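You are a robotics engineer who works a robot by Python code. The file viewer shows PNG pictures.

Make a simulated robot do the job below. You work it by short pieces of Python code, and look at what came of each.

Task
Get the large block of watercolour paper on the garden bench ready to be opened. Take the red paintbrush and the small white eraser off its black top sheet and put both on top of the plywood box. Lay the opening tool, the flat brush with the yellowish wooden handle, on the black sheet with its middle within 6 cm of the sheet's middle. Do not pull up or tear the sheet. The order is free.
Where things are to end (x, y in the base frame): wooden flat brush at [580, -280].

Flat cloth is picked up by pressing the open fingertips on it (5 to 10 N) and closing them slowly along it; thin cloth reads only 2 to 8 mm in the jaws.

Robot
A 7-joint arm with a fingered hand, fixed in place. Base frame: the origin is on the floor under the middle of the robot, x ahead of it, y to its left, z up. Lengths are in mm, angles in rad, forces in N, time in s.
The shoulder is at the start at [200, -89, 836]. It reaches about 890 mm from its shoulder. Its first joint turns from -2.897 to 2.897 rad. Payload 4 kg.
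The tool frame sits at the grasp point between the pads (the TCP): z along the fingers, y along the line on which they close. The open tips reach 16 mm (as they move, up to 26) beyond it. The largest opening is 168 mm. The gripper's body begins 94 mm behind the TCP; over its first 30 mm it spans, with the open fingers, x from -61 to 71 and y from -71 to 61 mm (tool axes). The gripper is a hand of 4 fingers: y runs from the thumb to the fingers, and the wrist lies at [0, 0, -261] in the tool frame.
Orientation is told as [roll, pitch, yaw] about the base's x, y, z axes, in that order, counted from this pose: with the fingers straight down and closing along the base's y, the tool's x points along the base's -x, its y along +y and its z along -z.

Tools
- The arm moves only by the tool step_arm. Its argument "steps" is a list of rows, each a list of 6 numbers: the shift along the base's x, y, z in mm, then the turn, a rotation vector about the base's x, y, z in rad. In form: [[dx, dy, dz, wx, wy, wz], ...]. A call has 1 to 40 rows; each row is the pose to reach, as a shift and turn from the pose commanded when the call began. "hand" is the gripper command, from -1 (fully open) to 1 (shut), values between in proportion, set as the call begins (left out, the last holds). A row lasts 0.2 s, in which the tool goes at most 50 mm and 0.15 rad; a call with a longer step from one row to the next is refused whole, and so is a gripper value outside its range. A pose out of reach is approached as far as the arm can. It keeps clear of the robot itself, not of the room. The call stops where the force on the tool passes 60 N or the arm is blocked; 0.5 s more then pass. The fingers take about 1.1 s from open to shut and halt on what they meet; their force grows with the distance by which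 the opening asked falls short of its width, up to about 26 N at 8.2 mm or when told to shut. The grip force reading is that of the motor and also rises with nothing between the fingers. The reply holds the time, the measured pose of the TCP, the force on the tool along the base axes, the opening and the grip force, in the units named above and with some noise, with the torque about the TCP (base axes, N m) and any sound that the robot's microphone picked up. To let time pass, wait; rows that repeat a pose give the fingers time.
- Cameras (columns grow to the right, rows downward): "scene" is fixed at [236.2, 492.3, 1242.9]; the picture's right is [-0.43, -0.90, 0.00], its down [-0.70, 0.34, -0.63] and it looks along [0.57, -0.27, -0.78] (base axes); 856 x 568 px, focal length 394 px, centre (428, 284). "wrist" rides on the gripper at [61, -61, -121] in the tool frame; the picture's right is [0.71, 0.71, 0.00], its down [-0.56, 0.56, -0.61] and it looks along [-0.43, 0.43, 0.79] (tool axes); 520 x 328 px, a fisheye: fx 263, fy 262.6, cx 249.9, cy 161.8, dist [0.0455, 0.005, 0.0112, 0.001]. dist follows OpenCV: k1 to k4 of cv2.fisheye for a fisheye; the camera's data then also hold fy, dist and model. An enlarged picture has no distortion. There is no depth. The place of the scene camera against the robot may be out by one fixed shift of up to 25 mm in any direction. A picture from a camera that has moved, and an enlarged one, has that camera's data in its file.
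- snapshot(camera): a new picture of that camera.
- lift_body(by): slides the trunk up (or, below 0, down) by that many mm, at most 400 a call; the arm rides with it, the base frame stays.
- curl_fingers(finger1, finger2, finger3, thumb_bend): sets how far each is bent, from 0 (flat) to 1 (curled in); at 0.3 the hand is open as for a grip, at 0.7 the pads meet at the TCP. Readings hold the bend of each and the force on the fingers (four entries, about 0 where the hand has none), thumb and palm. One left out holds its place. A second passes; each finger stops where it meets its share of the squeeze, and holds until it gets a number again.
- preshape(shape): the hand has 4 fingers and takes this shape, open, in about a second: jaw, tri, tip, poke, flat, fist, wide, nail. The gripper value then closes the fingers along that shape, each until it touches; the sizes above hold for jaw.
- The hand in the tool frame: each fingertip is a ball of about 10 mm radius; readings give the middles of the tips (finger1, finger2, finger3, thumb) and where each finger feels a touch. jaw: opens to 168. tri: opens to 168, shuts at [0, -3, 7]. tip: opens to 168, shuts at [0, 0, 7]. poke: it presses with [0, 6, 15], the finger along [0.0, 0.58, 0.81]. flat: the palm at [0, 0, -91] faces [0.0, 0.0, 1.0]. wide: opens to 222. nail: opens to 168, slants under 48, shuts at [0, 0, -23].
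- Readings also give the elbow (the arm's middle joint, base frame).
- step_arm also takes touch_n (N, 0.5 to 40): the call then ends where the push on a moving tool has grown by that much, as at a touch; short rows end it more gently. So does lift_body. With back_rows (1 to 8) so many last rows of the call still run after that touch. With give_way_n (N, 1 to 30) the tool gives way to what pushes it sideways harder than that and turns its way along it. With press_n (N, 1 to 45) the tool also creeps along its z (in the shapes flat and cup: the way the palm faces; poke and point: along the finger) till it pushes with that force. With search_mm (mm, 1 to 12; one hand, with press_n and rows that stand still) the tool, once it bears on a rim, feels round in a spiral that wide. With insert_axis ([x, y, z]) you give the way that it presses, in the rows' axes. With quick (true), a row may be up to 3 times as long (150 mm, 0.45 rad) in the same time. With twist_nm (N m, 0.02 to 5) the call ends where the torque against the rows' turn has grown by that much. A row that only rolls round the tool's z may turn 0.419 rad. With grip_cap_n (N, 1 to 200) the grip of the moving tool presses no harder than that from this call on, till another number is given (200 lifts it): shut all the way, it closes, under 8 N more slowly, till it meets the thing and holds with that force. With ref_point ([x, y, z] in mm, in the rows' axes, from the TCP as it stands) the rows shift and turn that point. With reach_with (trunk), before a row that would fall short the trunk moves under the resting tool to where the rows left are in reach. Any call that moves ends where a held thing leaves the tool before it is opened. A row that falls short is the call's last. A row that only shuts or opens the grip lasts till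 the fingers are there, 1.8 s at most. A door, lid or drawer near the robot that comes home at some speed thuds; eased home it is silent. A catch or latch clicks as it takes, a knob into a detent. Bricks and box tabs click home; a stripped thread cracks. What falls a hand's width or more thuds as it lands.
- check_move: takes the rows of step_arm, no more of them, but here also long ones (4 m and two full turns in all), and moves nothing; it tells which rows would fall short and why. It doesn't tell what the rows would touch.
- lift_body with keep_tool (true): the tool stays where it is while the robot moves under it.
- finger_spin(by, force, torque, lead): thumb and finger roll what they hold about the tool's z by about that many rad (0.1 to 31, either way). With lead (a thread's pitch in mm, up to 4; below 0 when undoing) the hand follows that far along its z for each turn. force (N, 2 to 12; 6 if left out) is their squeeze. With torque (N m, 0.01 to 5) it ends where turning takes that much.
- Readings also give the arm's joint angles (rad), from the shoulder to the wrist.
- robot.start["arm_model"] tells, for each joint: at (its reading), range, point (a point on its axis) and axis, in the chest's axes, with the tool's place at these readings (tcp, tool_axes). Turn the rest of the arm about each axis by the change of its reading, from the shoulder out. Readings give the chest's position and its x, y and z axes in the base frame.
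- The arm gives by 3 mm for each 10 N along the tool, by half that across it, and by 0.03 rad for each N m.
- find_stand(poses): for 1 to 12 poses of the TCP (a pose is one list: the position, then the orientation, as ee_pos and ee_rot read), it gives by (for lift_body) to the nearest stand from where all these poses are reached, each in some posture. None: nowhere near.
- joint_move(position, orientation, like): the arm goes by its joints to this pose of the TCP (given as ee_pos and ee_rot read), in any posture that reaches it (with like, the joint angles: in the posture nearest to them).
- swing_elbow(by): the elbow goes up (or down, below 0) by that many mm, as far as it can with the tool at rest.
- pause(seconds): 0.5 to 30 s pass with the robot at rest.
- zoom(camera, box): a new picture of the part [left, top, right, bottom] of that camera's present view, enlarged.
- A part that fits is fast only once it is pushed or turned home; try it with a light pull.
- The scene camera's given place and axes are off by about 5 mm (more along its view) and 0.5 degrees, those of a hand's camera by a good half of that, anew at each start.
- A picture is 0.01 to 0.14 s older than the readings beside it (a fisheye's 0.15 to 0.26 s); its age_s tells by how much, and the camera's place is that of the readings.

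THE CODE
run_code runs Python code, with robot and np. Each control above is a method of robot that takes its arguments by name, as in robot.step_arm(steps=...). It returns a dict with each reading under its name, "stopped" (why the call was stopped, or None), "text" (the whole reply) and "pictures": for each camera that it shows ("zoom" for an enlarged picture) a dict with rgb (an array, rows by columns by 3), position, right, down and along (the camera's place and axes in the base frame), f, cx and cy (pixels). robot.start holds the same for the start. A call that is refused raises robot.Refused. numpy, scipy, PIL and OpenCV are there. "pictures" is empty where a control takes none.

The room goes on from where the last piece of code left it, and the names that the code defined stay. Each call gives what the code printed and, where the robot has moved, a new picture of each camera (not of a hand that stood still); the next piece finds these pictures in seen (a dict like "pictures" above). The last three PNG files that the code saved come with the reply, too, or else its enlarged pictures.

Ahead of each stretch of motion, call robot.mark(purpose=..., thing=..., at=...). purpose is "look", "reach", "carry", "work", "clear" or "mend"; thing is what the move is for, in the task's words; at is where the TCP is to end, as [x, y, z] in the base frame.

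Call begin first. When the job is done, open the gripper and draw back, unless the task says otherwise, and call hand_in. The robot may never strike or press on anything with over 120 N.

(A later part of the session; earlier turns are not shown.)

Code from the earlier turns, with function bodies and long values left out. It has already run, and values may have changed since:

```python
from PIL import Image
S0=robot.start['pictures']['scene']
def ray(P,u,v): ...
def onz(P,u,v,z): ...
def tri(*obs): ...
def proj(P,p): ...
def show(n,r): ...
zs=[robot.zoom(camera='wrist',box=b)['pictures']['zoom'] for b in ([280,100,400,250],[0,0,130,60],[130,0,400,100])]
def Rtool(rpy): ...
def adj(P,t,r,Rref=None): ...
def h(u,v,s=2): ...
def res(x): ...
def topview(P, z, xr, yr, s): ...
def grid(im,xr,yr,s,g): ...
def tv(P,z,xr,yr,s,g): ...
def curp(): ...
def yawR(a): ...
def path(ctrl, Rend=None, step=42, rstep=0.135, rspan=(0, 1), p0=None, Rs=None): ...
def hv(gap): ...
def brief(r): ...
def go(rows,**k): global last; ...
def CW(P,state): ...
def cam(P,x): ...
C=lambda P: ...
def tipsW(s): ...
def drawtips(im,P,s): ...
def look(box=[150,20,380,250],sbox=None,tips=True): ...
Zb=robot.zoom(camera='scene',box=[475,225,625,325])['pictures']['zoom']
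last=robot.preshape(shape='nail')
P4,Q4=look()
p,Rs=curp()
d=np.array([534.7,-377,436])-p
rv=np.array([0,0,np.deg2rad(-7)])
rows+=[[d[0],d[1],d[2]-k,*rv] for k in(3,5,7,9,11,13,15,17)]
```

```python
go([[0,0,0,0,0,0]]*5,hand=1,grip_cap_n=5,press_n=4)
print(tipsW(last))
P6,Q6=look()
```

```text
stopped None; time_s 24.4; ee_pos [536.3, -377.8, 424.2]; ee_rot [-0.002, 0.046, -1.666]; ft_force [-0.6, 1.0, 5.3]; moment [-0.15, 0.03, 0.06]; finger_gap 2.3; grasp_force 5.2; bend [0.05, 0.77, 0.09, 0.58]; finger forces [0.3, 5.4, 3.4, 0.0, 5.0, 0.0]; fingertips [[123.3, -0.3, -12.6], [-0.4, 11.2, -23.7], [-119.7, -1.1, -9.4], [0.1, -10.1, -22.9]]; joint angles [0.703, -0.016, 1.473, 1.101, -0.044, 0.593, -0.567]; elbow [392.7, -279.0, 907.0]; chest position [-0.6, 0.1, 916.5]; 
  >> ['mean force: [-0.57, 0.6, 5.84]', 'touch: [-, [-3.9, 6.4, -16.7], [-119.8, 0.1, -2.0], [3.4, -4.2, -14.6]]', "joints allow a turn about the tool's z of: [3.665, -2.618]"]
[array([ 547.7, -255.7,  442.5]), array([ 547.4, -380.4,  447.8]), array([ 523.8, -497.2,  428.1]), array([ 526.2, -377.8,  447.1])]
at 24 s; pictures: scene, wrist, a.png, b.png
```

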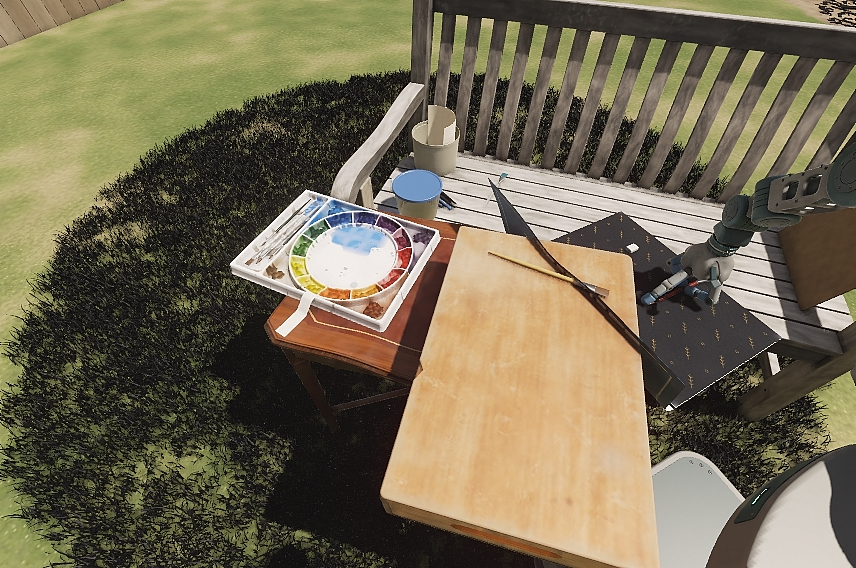

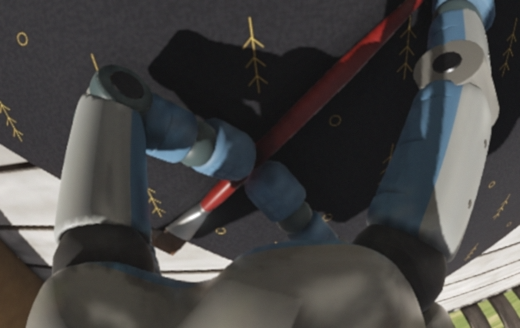

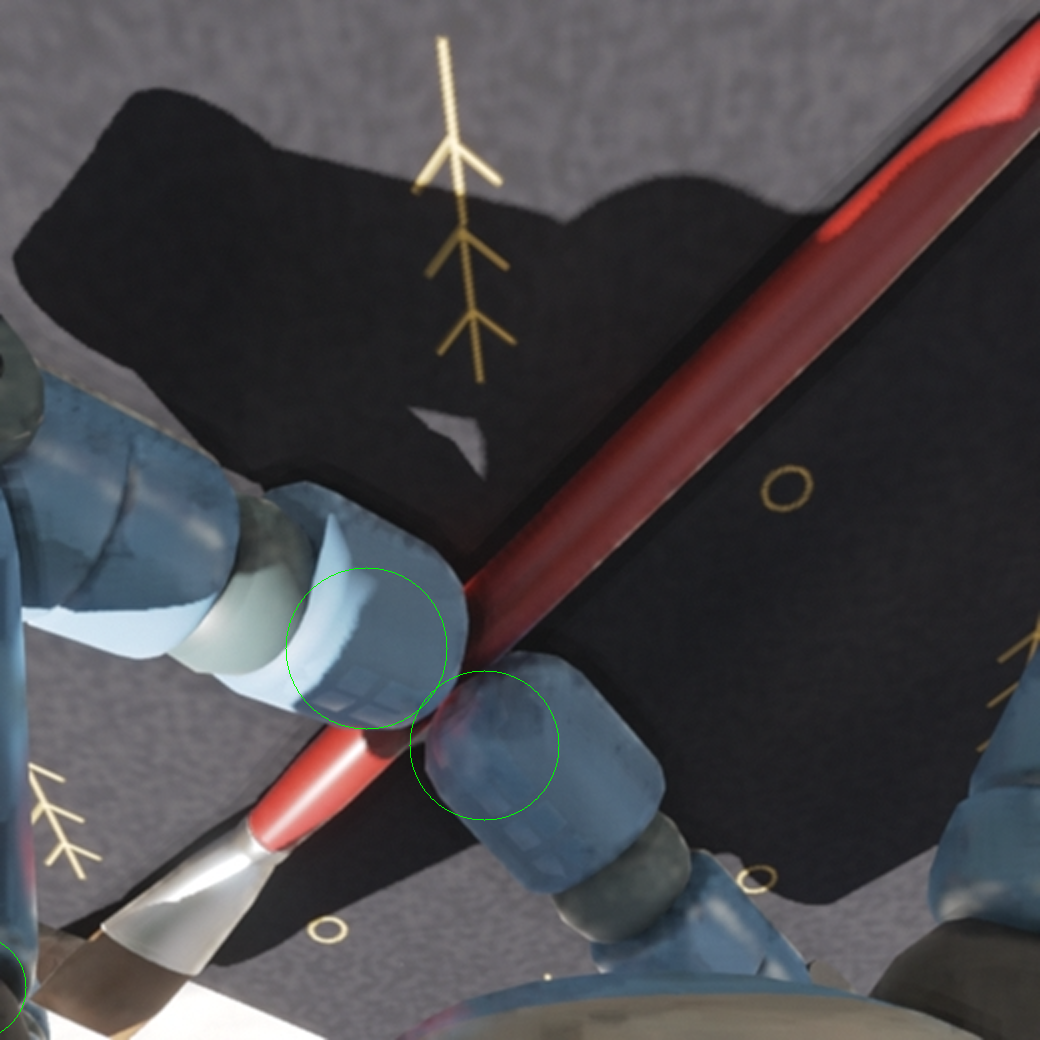

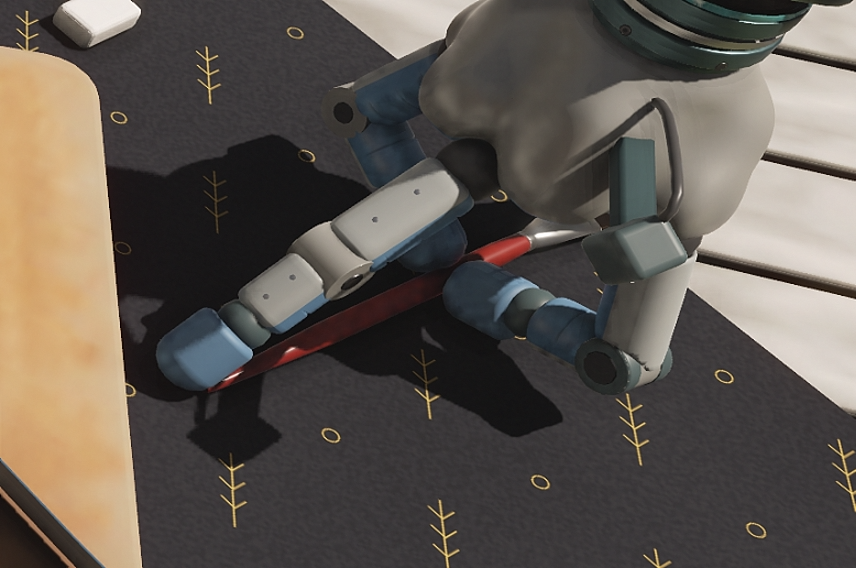

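```python
robot.mark(purpose='carry',thing='red paintbrush',at=[430,230,706])
go([[0,0,z,0,0,0] for z in(4,10,18,26,34)])
print(tipsW(last))
P7,Q7=look(box=[120,0,440,280])
```

```text
stopped None; time_s 25.8; ee_pos [536.4, -375.5, 455.9]; ee_rot [-0.002, 0.049, -1.668]; ft_force [0.1, -0.8, 0.2]; moment [0.01, 0.02, -0.02]; finger_gap 1.8; grasp_force 5.0; bend [0.21, 0.77, 0.21, 0.58]; finger forces [0.2, 6.6, 0.6, 0.0, 5.3, 0.0]; fingertips [[105.3, -0.1, 0.2], [-0.4, 11.2, -23.7], [-106.0, 0.3, 0.6], [0.1, -10.1, -22.9]]; joint angles [0.703, -0.016, 1.349, 1.223, -0.047, 0.597, -0.564]; elbow [391.3, -273.5, 938.2]; chest position [-0.3, -0.1, 916.5]; 
  >> ['touch: [-, [-3.5, 6.0, -16.4], [-96.9, 8.1, -5.4], [5.1, -4.2, -15.0]]', "joints allow a turn about the tool's z of: [3.665, -2.618]"]
[array([ 546.5, -270.8,  460.9]), array([ 547.4, -378.1,  479.5]), array([ 526.4, -480.9,  450.1]), array([ 526.3, -375.5,  478.8])]
at 26 s; pictures: scene, wrist, a.png, b.png
```

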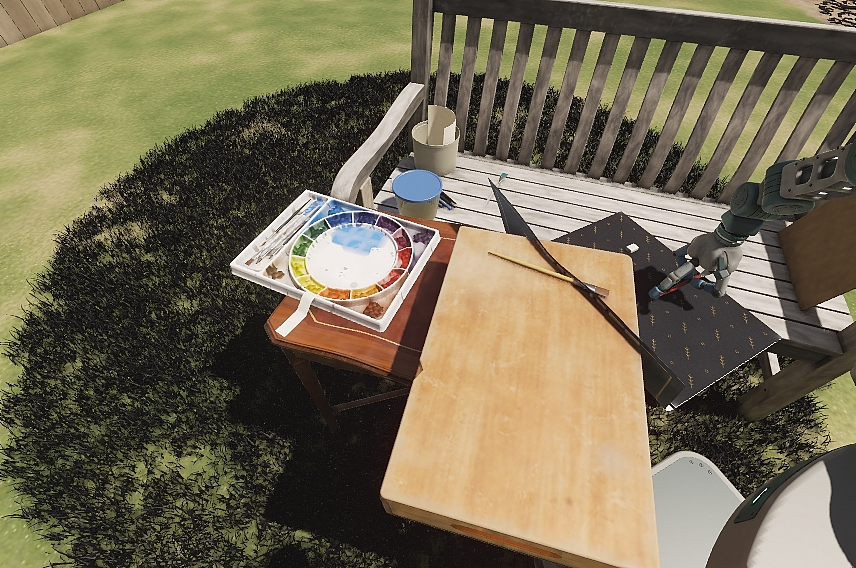

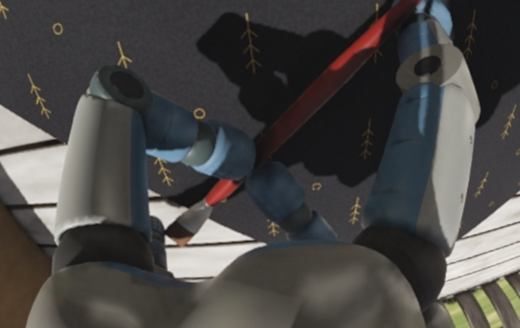

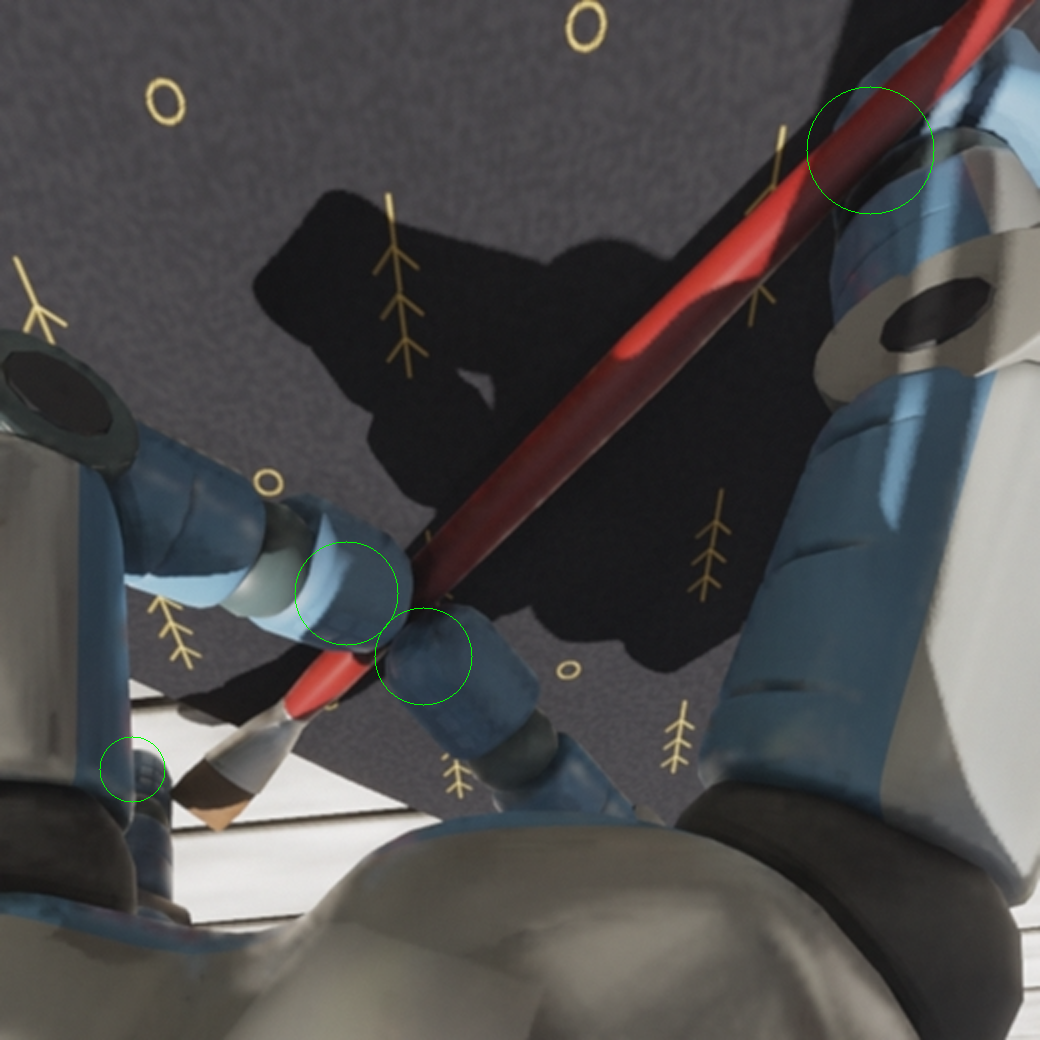

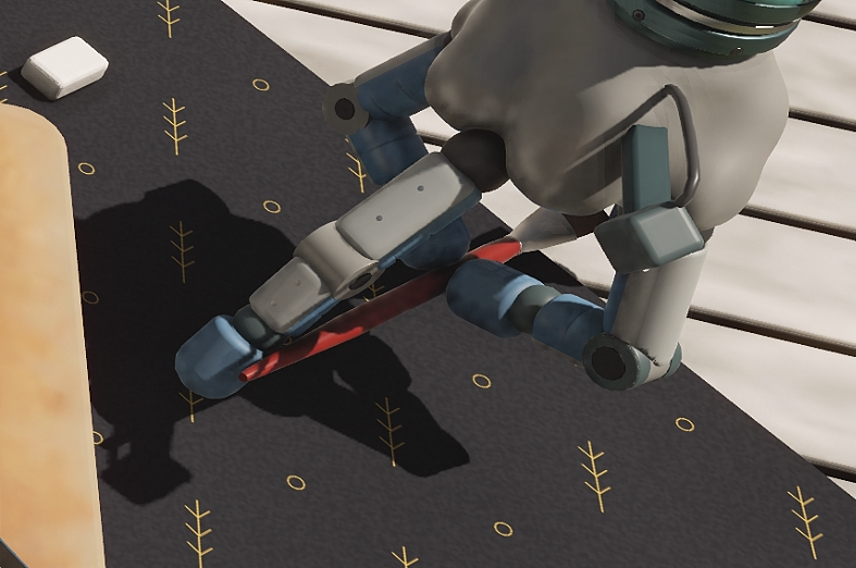

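```python
zbox=714.6
print('box',[onz(C(S0),u,v,zbox) for u,v in[(633,252),(461,225),(380,497),(657,560)]])
yfl=np.deg2rad(-135)
robot.mark(purpose='carry',thing='red paintbrush',at=[478,228,712])
rows=path([[536,-375,640],[525,-330,830],[495,0,850],[478,228,830],[478,228,740]],yawR(yfl),step=44,rspan=(0.15,0.85))
p,_=curp();print(len(rows));print((np.array(rows)[:,:3]+p)[::2])
print(robot.check_move(steps=rows)['text'])
```

```text
box [array([540. , -59. , 714.6]), array([737. , 186.7, 714.6]), array([367.2, 496.3, 714.6]), array([181.8, 249.5, 714.6])]
26
[[ 536.3 -375.3  477.4]
 [ 535.9 -373.8  530.3]
 [ 534.8 -369.   594.5]
 [ 532.5 -356.6  666.8]
 [ 527.9 -326.7  740.9]
 [ 520.5 -266.4  799. ]
 [ 512.3 -185.2  828.6]
 [ 504.4  -99.1  839.8]
 [ 497.1  -14.5  841.8]
 [ 490.6   65.5  839.3]
 [ 484.9  138.   829.3]
 [ 480.4  196.7  804.3]
 [ 478.2  225.6  761.3]]
every row is in reach
fingertips at the last pose, as now bent (base frame): [[552.0, 301.0, 739.0], [485.0, 219.0, 763.0], [402.0, 152.0, 740.0], [470.0, 234.0, 763.0]]
at 26 s; pictures: scene, wrist
```

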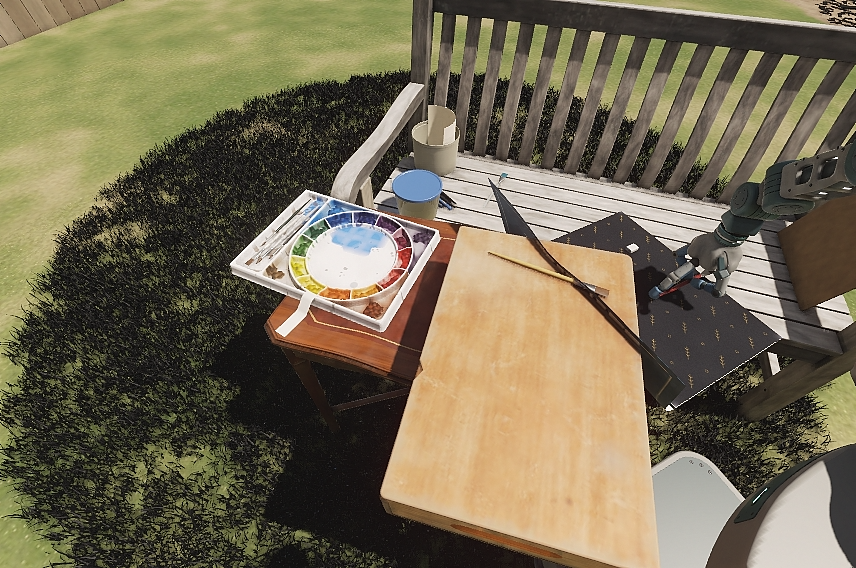

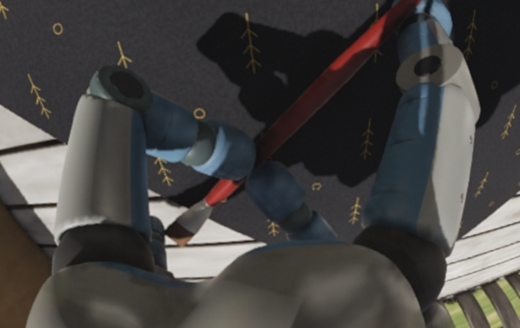

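```python
robot.mark(purpose='carry',thing='red paintbrush',at=[462,208,712])
rows=path([[536,-375,640],[525,-330,820],[488,0,840],[462,208,820],[462,208,738]],yawR(yfl),step=44,rspan=(0.15,0.85))
go(rows)
print(tipsW(last))
P8,Q8=look(box=[120,0,440,280])
```

```text
stopped None; time_s 31.6; ee_pos [460.9, 207.2, 737.3]; ee_rot [0.003, 0.001, -2.355]; ft_force [-0.4, -0.5, -0.4]; moment [-0.02, 0.0, 0.0]; finger_gap 1.8; grasp_force 5.0; bend [0.24, 0.77, 0.23, 0.58]; finger forces [0.1, 4.3, 0.4, 0.0, 4.3, 0.0]; fingertips [[102.8, -0.4, 2.7], [-0.4, 11.2, -23.7], [-102.0, -0.2, 1.4], [0.1, -10.1, -22.9]]; joint angles [-0.431, -0.073, 0.082, 2.274, 0.003, 0.784, 1.285]; elbow [261.2, 96.5, 1174.7]; chest position [-0.3, 0.1, 916.6]; 
  >> ['touch: [-, [-2.2, 5.8, -17.8], -, [4.4, -4.2, -14.0]]', "joints allow a turn about the tool's z of: [1.92, -4.538]"]
[array([533.2, 280.3, 734.7]), array([468.5, 199. , 761. ]), array([388.7, 135.1, 735.8]), array([453.8, 214.4, 760.2])]
at 32 s; pictures: scene, wrist, a.png, b.png
```

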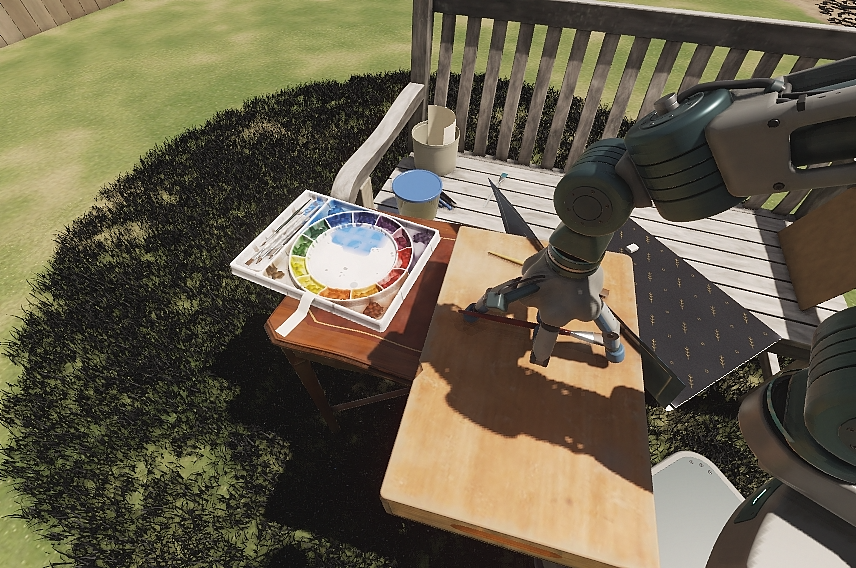

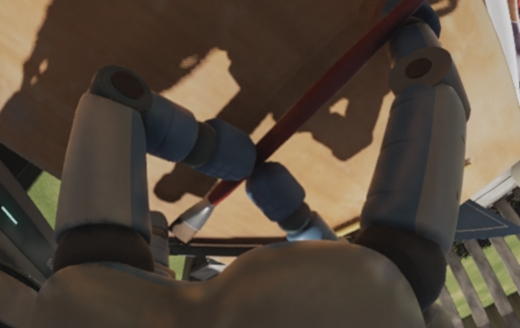

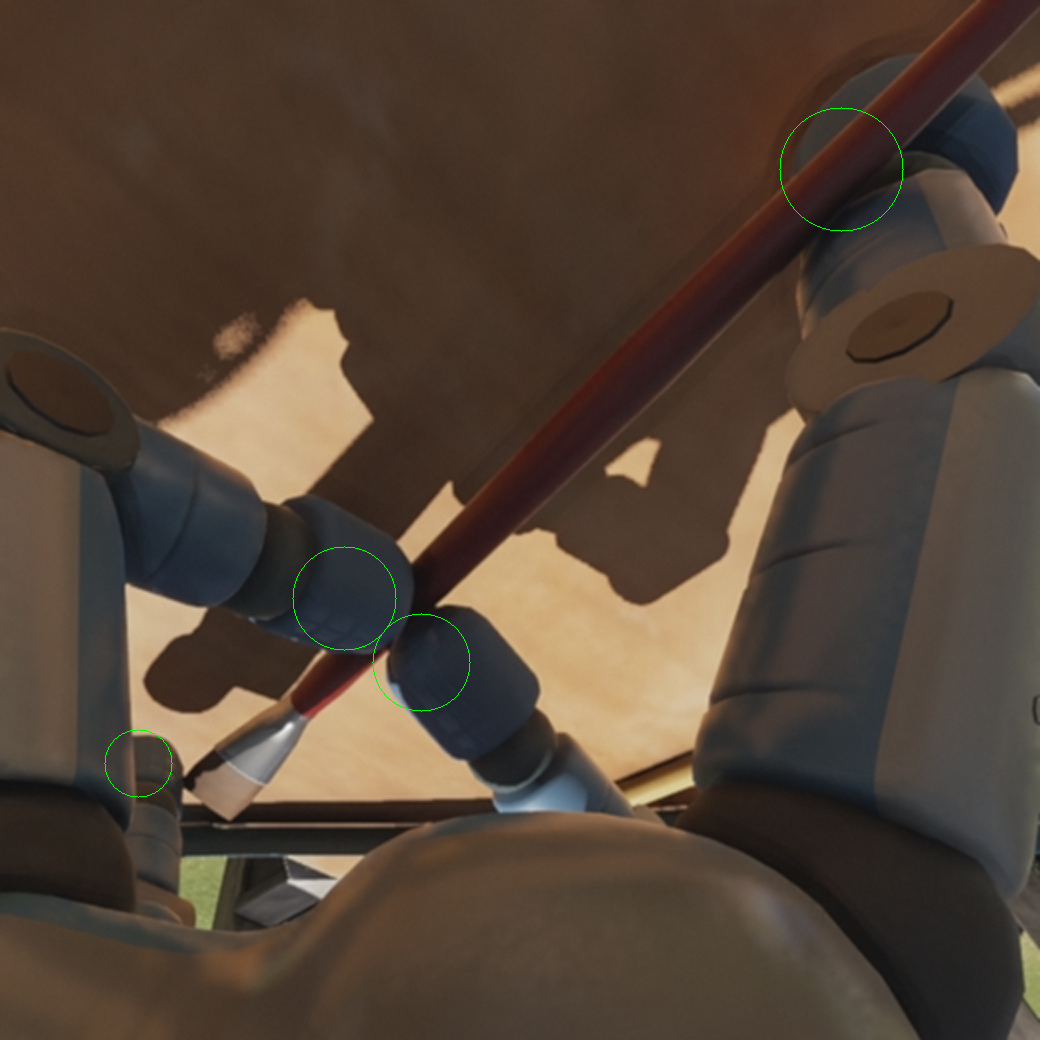

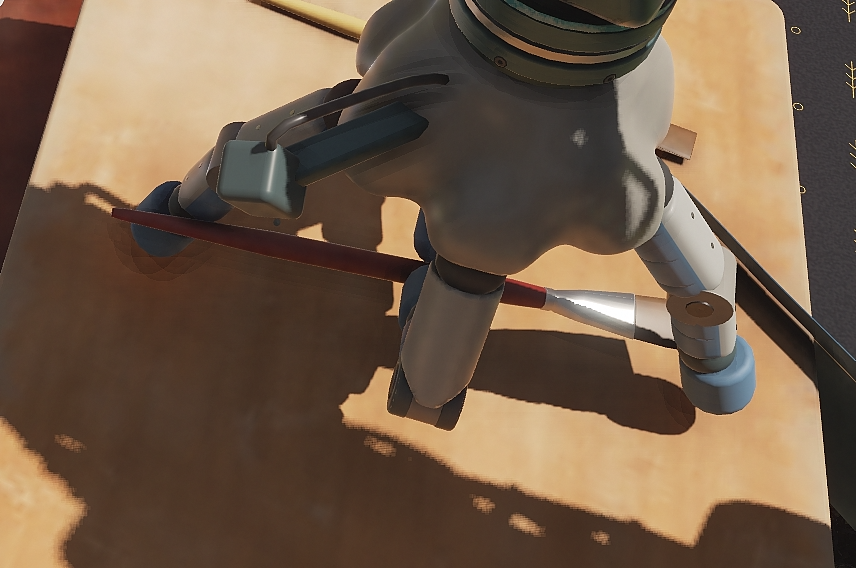

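```python
go([[0,0,-3,0,0,0],[0,0,-6,0,0,0]],touch_n=2)
last=robot.curl_fingers(finger1=0,finger3=0);brief(last)
print(tipsW(last))
P8,Q8=look(box=[120,0,440,280])
```

```text
stopped None; time_s 32.3; ee_pos [460.5, 207.0, 730.8]; ee_rot [0.003, 0.001, -2.355]; ft_force [0.1, 0.2, -0.2]; moment [0.01, 0.0, 0.01]; finger_gap 1.8; grasp_force 5.2; bend [0.24, 0.77, 0.23, 0.58]; finger forces [0.2, 4.3, 0.3, 0.1, 4.3, 0.0]; fingertips [[102.8, -0.4, 2.7], [-0.4, 11.2, -23.7], [-102.0, -0.2, 1.4], [0.1, -10.1, -22.9]]; joint angles [-0.431, -0.073, 0.094, 2.283, 0.003, 0.763, 1.285]; elbow [265.7, 98.5, 1170.8]; chest position [-0.2, 0.1, 916.5]; 
  >> ['touch: [-, [-1.2, 5.6, -16.7], -, [5.2, -3.8, -14.0]]', "joints allow a turn about the tool's z of: [1.92, -4.538]"]
stopped None; time_s 33.3; ee_pos [460.6, 207.0, 730.9]; ee_rot [0.003, 0.002, -2.355]; ft_force [0.3, 0.0, 0.9]; moment [0.02, -0.03, 0.01]; finger_gap 98.5; grasp_force 3.3; bend [0.16, 0.77, 0.16, 0.58]; finger forces [0.3, 3.7, 0.0, 0.0, 4.1, 0.0]; fingertips [[111.4, 0.4, -3.1], [-0.4, 11.2, -23.7], [-111.8, -0.4, -3.5], [0.1, -10.1, -22.9]]; joint angles [-0.431, -0.073, 0.094, 2.283, 0.003, 0.763, 1.285]; elbow [265.7, 98.5, 1170.8]; chest position [-0.3, 0.1, 916.5]; 
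  >> ['mean force: [0.01, 0.16, -0.17]', 'touch: [[94.7, -9.5, -27.6], [-2.4, 6.4, -16.2], -, [4.1, -3.7, -13.4]]']
[array([539.5, 285.6, 734.2]), array([468.2, 198.8, 754.6]), array([381.3, 128.1, 734.2]), array([453.4, 214.2, 753.8])]
at 33 s; pictures: scene, wrist, a.png, b.png
```

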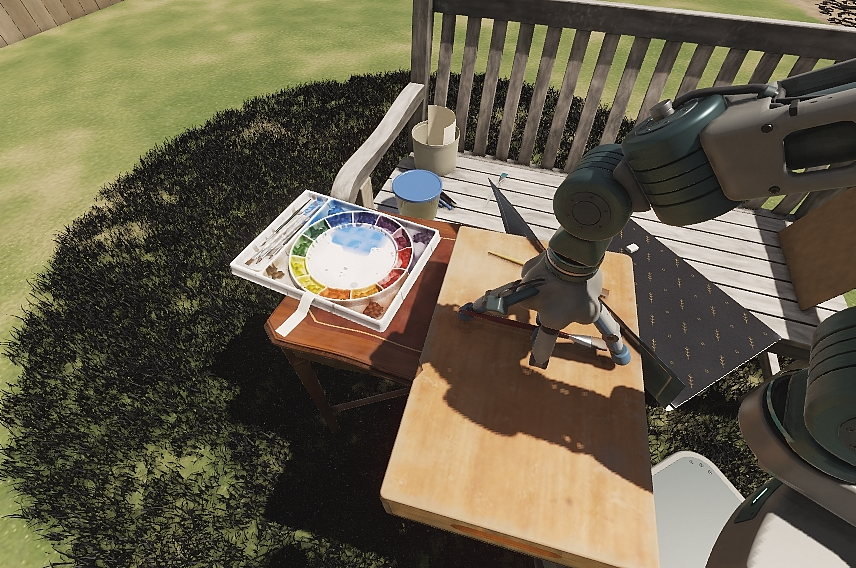

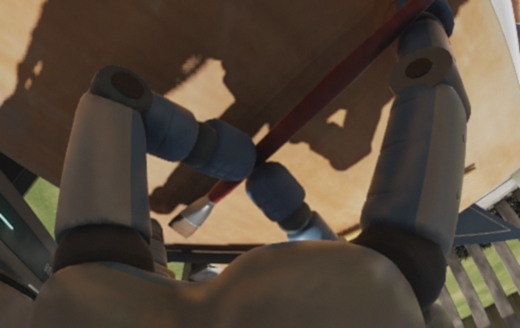

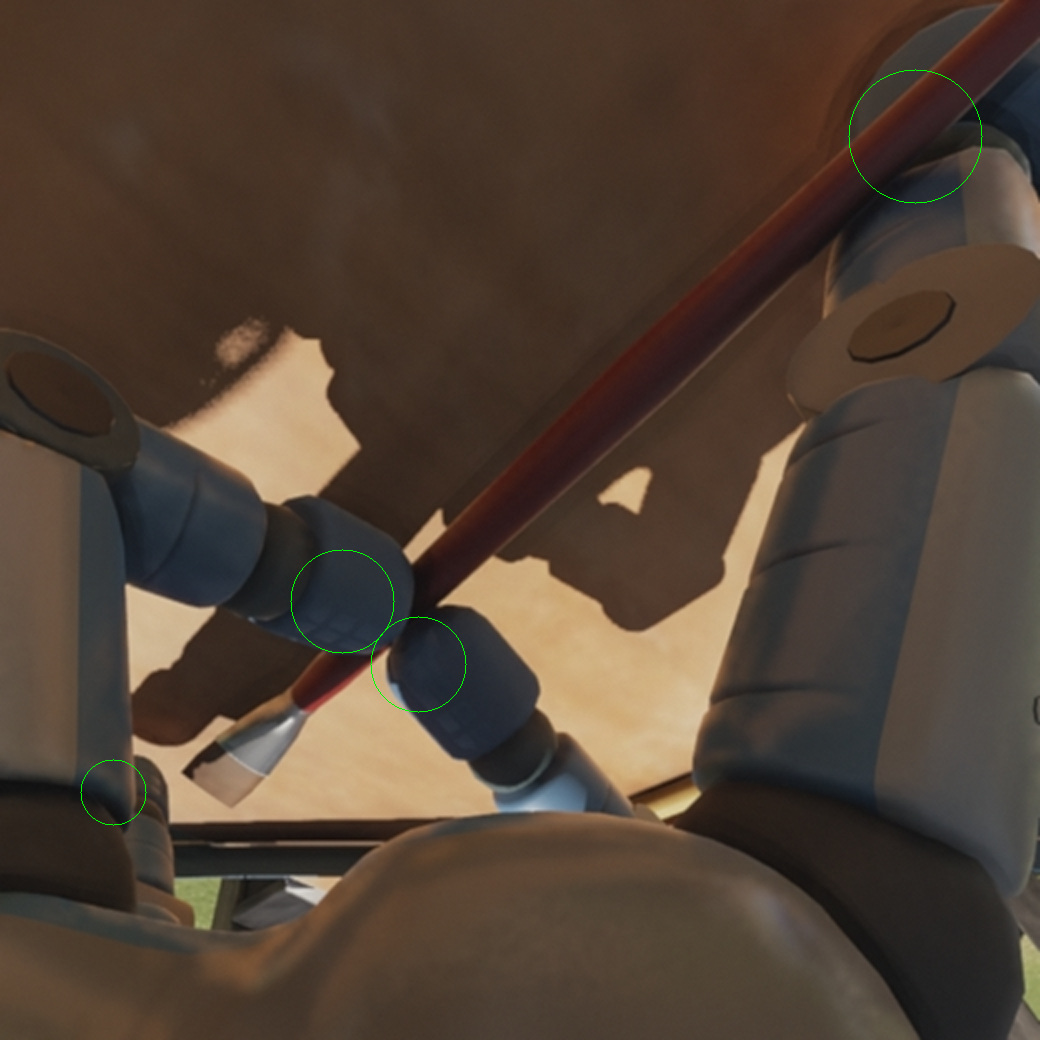

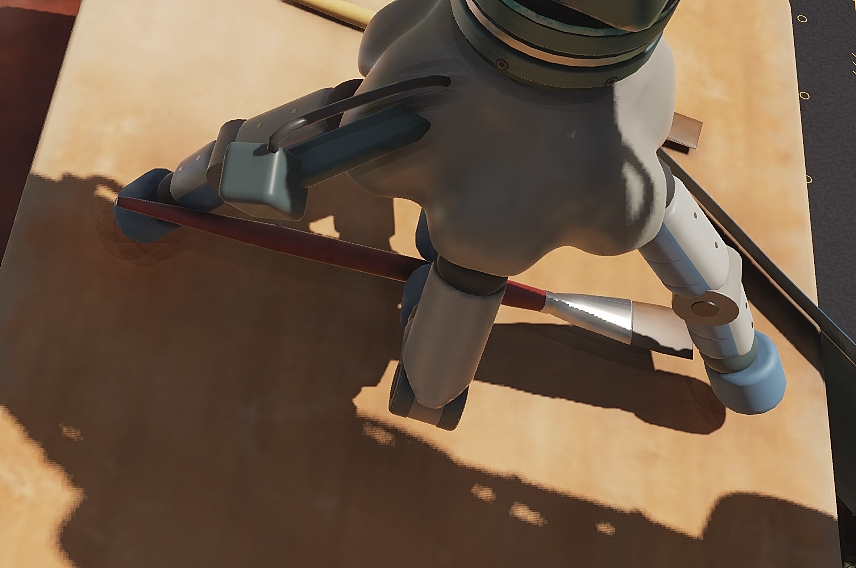

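```python
go([[0,0,-z,0,0,0] for z in(1.5,3,4.5,6,7.5,9,10.5,12,13.5,15,16.5,18,19.5,21,22.5,24)],touch_n=2)
print(tipsW(last))
P8,Q8=look(box=[120,0,440,280])
```

```text
stopped stopped in row 12: the force on the tool changed by as much as was asked; the commanded pose now lies on the row's line, as far along as the tool got; time_s 36.2; ee_pos [461.6, 206.5, 717.7]; ee_rot [0.003, 0.002, -2.355]; ft_force [0.0, 0.5, 0.5]; moment [0.0, -0.01, 0.06]; finger_gap 105.0; grasp_force 4.2; bend [0.1, 0.77, 0.08, 0.58]; finger forces [0.1, 3.6, 0.1, 0.0, 3.9, 0.0]; fingertips [[118.9, -0.3, -8.2], [-0.4, 11.2, -23.7], [-120.9, 1.0, -10.3], [0.1, -10.1, -22.9]]; joint angles [-0.431, -0.073, 0.133, 2.297, 0.003, 0.71, 1.285]; elbow [269.6, 99.5, 1172.1]; chest position [-0.3, 0.1, 916.5]; 
  >> ['touch: [-, [-1.9, 6.2, -16.1], -, [5.9, -4.3, -14.7]]', "joints allow a turn about the tool's z of: [1.92, -4.538]", "stopped in row 12: the force on the tool changed by as much as was asked; the commanded pose now lies on the row's line, as far along as the tool got"]
[array([545.3, 290.9, 726.1]), array([469.2, 198.3, 741.4]), array([376.9, 120.2, 727.8]), array([454.4, 213.7, 740.6])]
at 36 s; pictures: scene, wrist, a.png, b.png
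```

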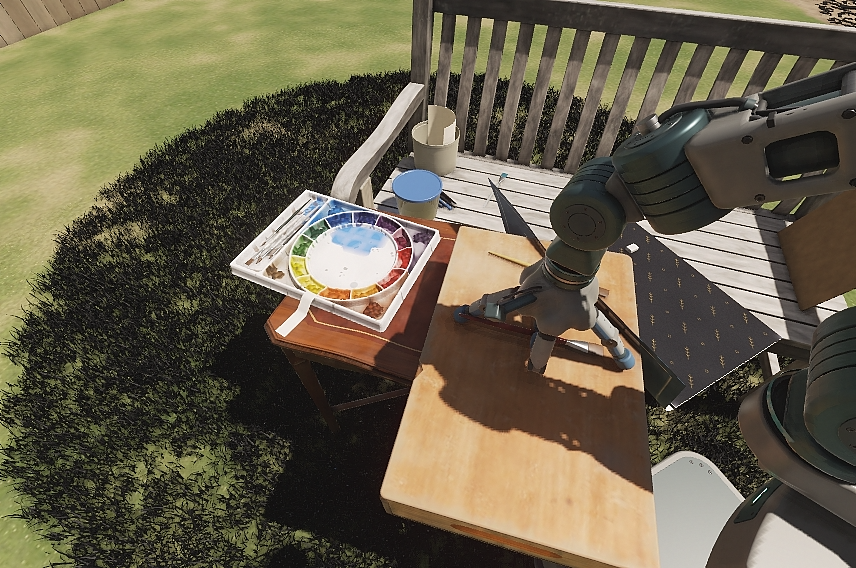

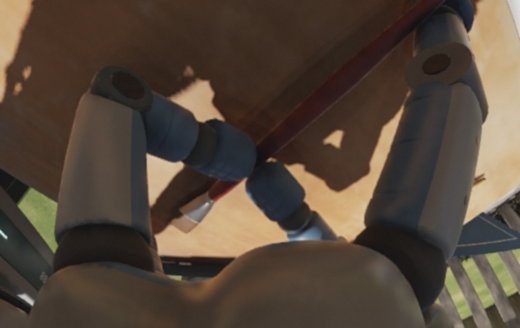

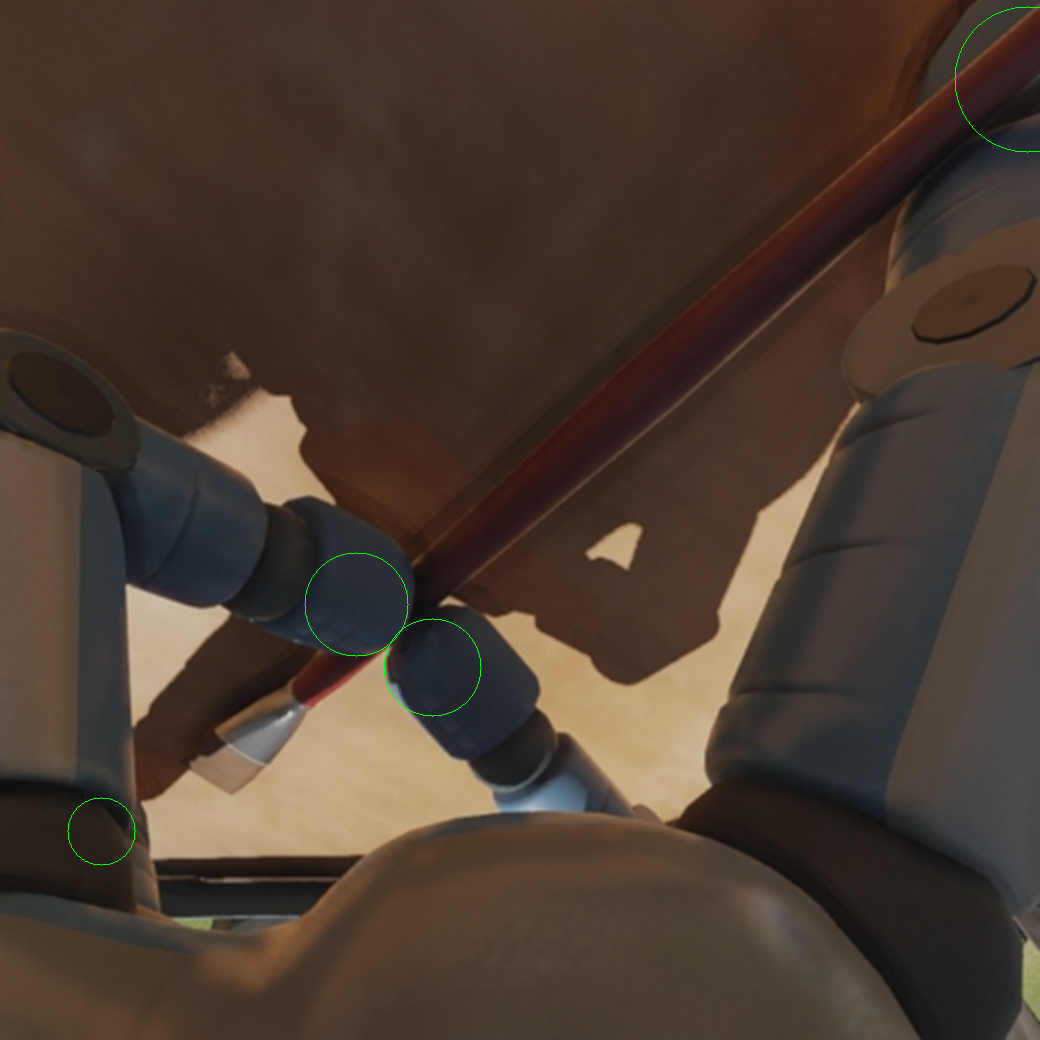

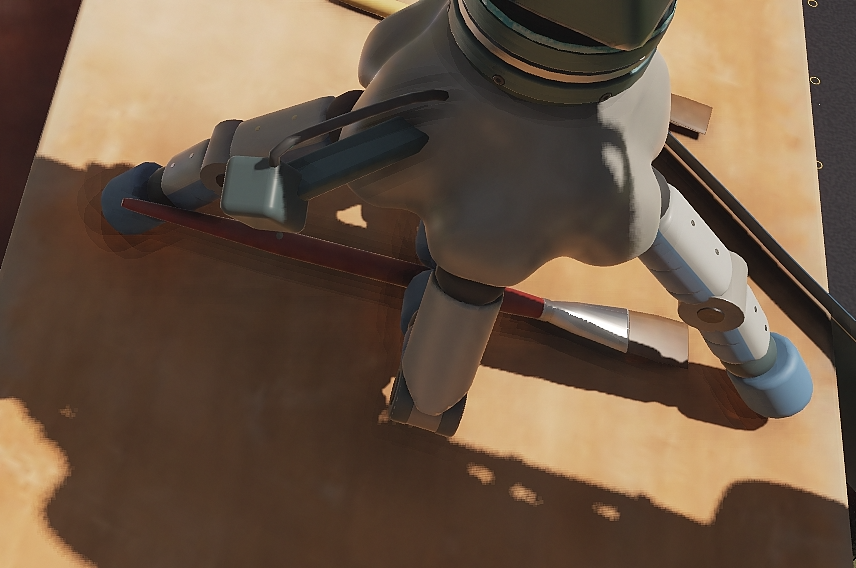

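```python
go([[0,0,0,0,0,0]]*8,press_n=2)
print(tipsW(last))
go([[0,0,0,0,0,0]]*6,press_n=7)
print(tipsW(last))
P8,Q8=look(box=[120,0,440,280])
```

```text
stopped None; time_s 38.1; ee_pos [462.2, 206.3, 712.5]; ee_rot [0.003, 0.001, -2.355]; ft_force [0.4, -0.2, 0.6]; moment [-0.01, 0.02, 0.04]; finger_gap 107.1; grasp_force 3.9; bend [0.08, 0.77, 0.06, 0.58]; finger forces [0.5, 3.7, 0.1, 0.0, 4.0, 0.0]; fingertips [[120.8, 0.4, -9.9], [-0.4, 11.2, -23.7], [-121.8, 0.9, -10.6], [0.1, -10.1, -22.9]]; joint angles [-0.431, -0.072, 0.148, 2.297, 0.003, 0.695, 1.283]; elbow [275.6, 105.5, 1170.2]; chest position [-0.2, 0.1, 916.5]; 
  >> ['mean force: [-0.07, -0.21, -0.08]', 'touch: [-, [-2.1, 5.6, -15.2], -, [5.5, -4.3, -13.9]]', "joints allow a turn about the tool's z of: [1.92, -4.538]"]
[array([547.8, 291.6, 722.5]), array([469.8, 198.1, 736.2]), array([376.8, 119.5, 723. ]), array([455.1, 213.5, 735.4])]
stopped None; time_s 39.9; ee_pos [461.7, 206.0, 707.1]; ee_rot [0.003, 0.002, -2.355]; ft_force [-0.3, -0.2, 1.2]; moment [0.05, -0.06, -0.03]; finger_gap 111.8; grasp_force 4.0; bend [0.0, 0.77, 0.0, 0.58]; finger forces [1.3, 3.4, 0.4, 0.0, 3.4, 0.0]; fingertips [[125.8, 0.0, -15.8], [-0.4, 11.2, -23.7], [-127.3, 0.3, -15.7], [0.2, -9.3, -23.8]]; joint angles [-0.429, -0.072, 0.164, 2.306, 0.003, 0.668, 1.283]; elbow [280.1, 108.0, 1168.9]; chest position [-0.3, 0.1, 916.5]; 
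  >> ['mean force: [-0.04, -0.09, 1.92]', 'touch: [[124.7, -1.4, -9.1], [-0.8, 5.5, -15.4], [-127.3, 0.2, -7.0], [6.1, -3.8, -13.3]]', "joints allow a turn about the tool's z of: [1.92, -4.538]"]
[array([550.5, 295.1, 723.2]), array([469.3, 197.8, 730.8]), array([371.9, 115.7, 722.5]), array([455.2, 212.7, 730.9])]
at 40 s; pictures: scene, wrist, a.png, b.png
```

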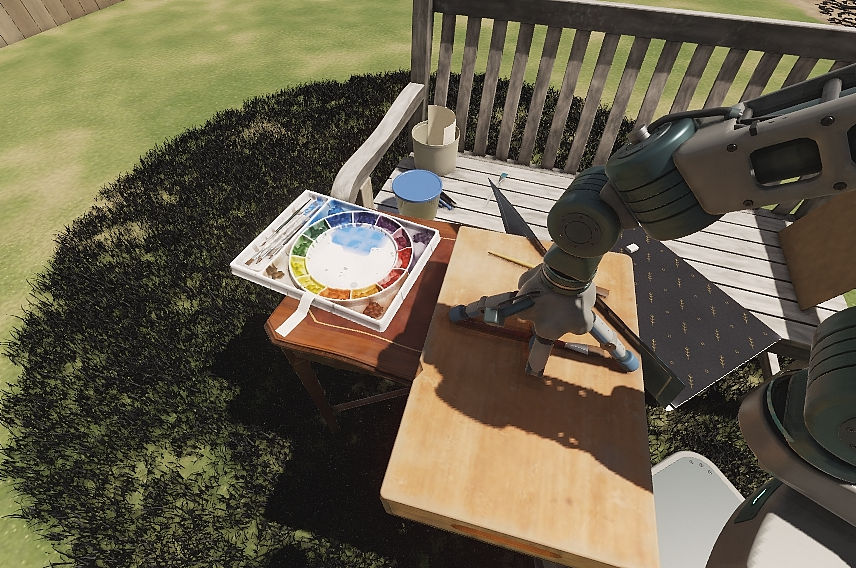

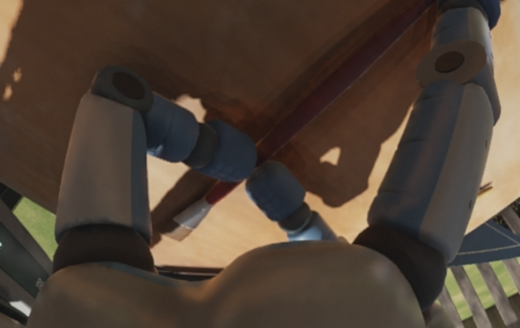

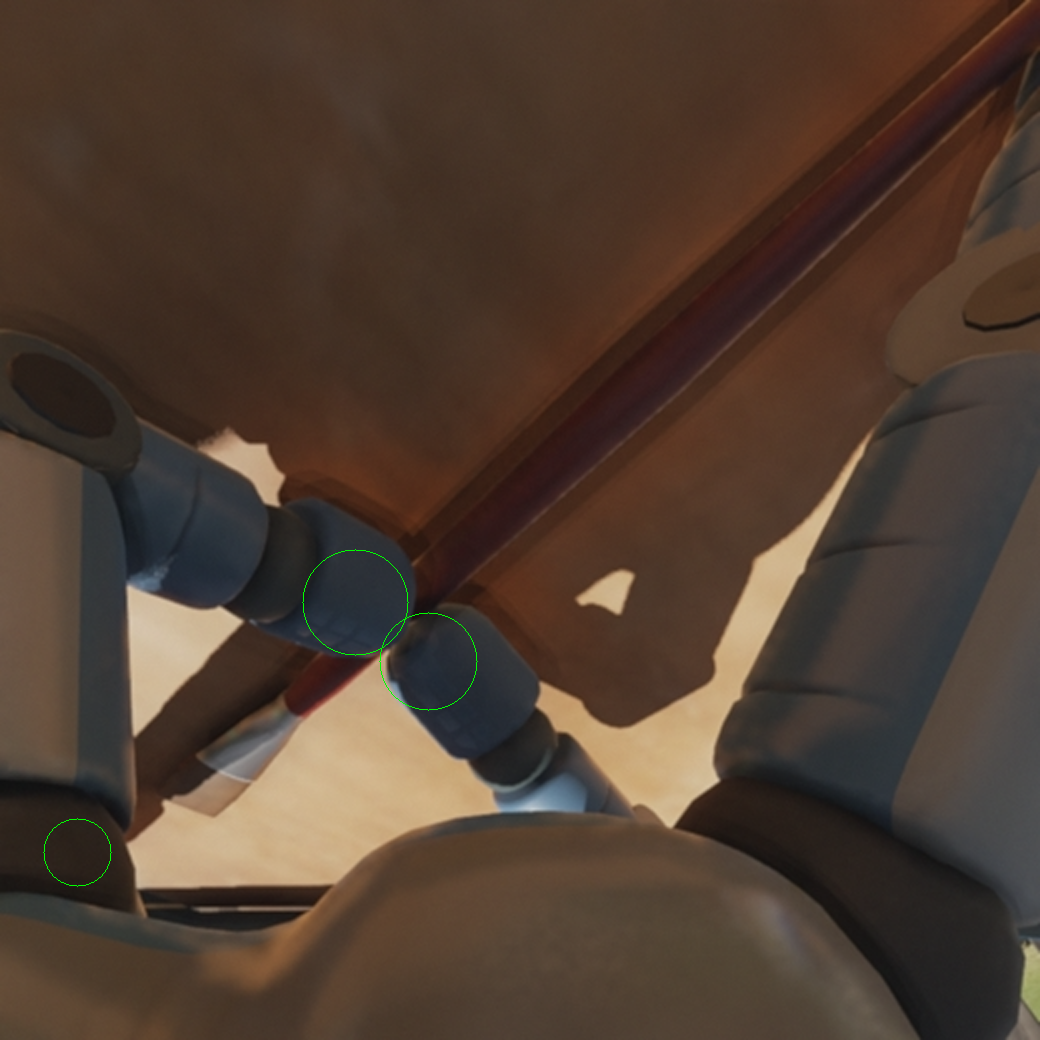

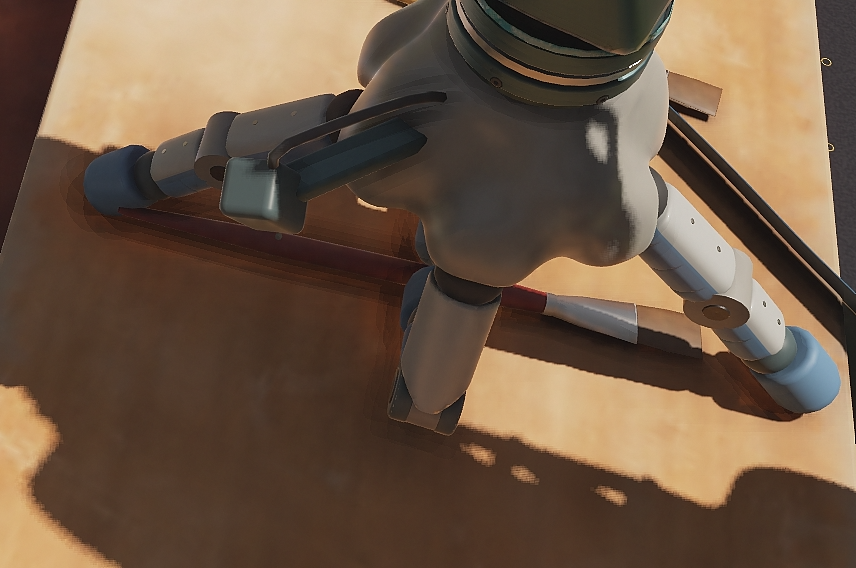

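```python
# cover's top edge: wrist pixels (start pose) against the scene view's edge curve
sc=[(290,0),(330,52),(375,110),(430,178),(500,248),(570,305),(640,358),(720,425),(800,505)]
from scipy.interpolate import interp1d
Image.fromarray(Zb['rgb']).resize((1712,1136),Image.LANCZOS).save('c.png')
for u,v in [(0,785),(150,690),(300,595),(440,495),(560,412),(715,300)]:
    out=[]
    for z in (715,725,730,735,740):
        p=onz(C(zs[0]),*h(u,v),z); out.append((z,np.round(p[:2]).tolist(),np.round(2*proj(C(Zb),p)).tolist()))
    print(out)
print('base',[onz(C(zs[0]),*h(u,v),715) for u,v in[(0,685),(150,605),(300,492),(430,380),(570,268),(760,135)]])
print('flat',[onz(C(Zb),u,v,720) for u,v in[(80,152),(250,215),(400,266),(565,323),(685,365),(762,391)]])
```

```text
[(715, [662.0, 106.0], [498.0, 132.0]), (725, [654.0, 96.0], [585.0, 101.0]), (730, [650.0, 91.0], [629.0, 86.0]), (735, [646.0, 87.0], [675.0, 70.0]), (740, [642.0, 82.0], [720.0, 53.0])]
[(715, [616.0, 105.0], [665.0, 317.0]), (725, [610.0, 96.0], [750.0, 280.0]), (730, [607.0, 91.0], [794.0, 261.0]), (735, [604.0, 86.0], [838.0, 241.0]), (740, [600.0, 82.0], [883.0, 222.0])]
[(715, [574.0, 105.0], [826.0, 495.0]), (725, [570.0, 95.0], [909.0, 451.0]), (730, [567.0, 91.0], [952.0, 429.0]), (735, [565.0, 86.0], [995.0, 406.0]), (740, [563.0, 81.0], [1039.0, 384.0])]
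[(715, [537.0, 102.0], [992.0, 657.0]), (725, [534.0, 93.0], [1073.0, 607.0]), (730, [533.0, 88.0], [1115.0, 582.0]), (735, [531.0, 83.0], [1156.0, 556.0]), (740, [530.0, 79.0], [1199.0, 530.0])]
[(715, [508.0, 100.0], [1125.0, 791.0]), (725, [507.0, 91.0], [1204.0, 736.0]), (730, [506.0, 86.0], [1244.0, 708.0]), (735, [505.0, 82.0], [1284.0, 679.0]), (740, [504.0, 77.0], [1325.0, 651.0])]
[(715, [474.0, 97.0], [1297.0, 957.0]), (725, [474.0, 88.0], [1373.0, 895.0]), (730, [474.0, 83.0], [1411.0, 863.0]), (735, [474.0, 79.0], [1450.0, 831.0]), (740, [473.0, 74.0], [1489.0, 799.0])]
base [array([638.6,  79.9, 715. ]), array([598.7,  84.3, 715. ]), array([556.7,  81. , 715. ]), array([522.1,  75.5, 715. ]), array([489.7,  71.8, 715. ]), array([452.4,  70.9, 715. ])]
flat [array([649. , 178.7, 720. ]), array([603.4, 145.4, 720. ]), array([566.5, 116.3, 720. ]), array([527.3,  85.7, 720. ]), array([499.6,  64.4, 720. ]), array([482.5,  50.9, 720. ])]
at 40 s; pictures: c.png
```

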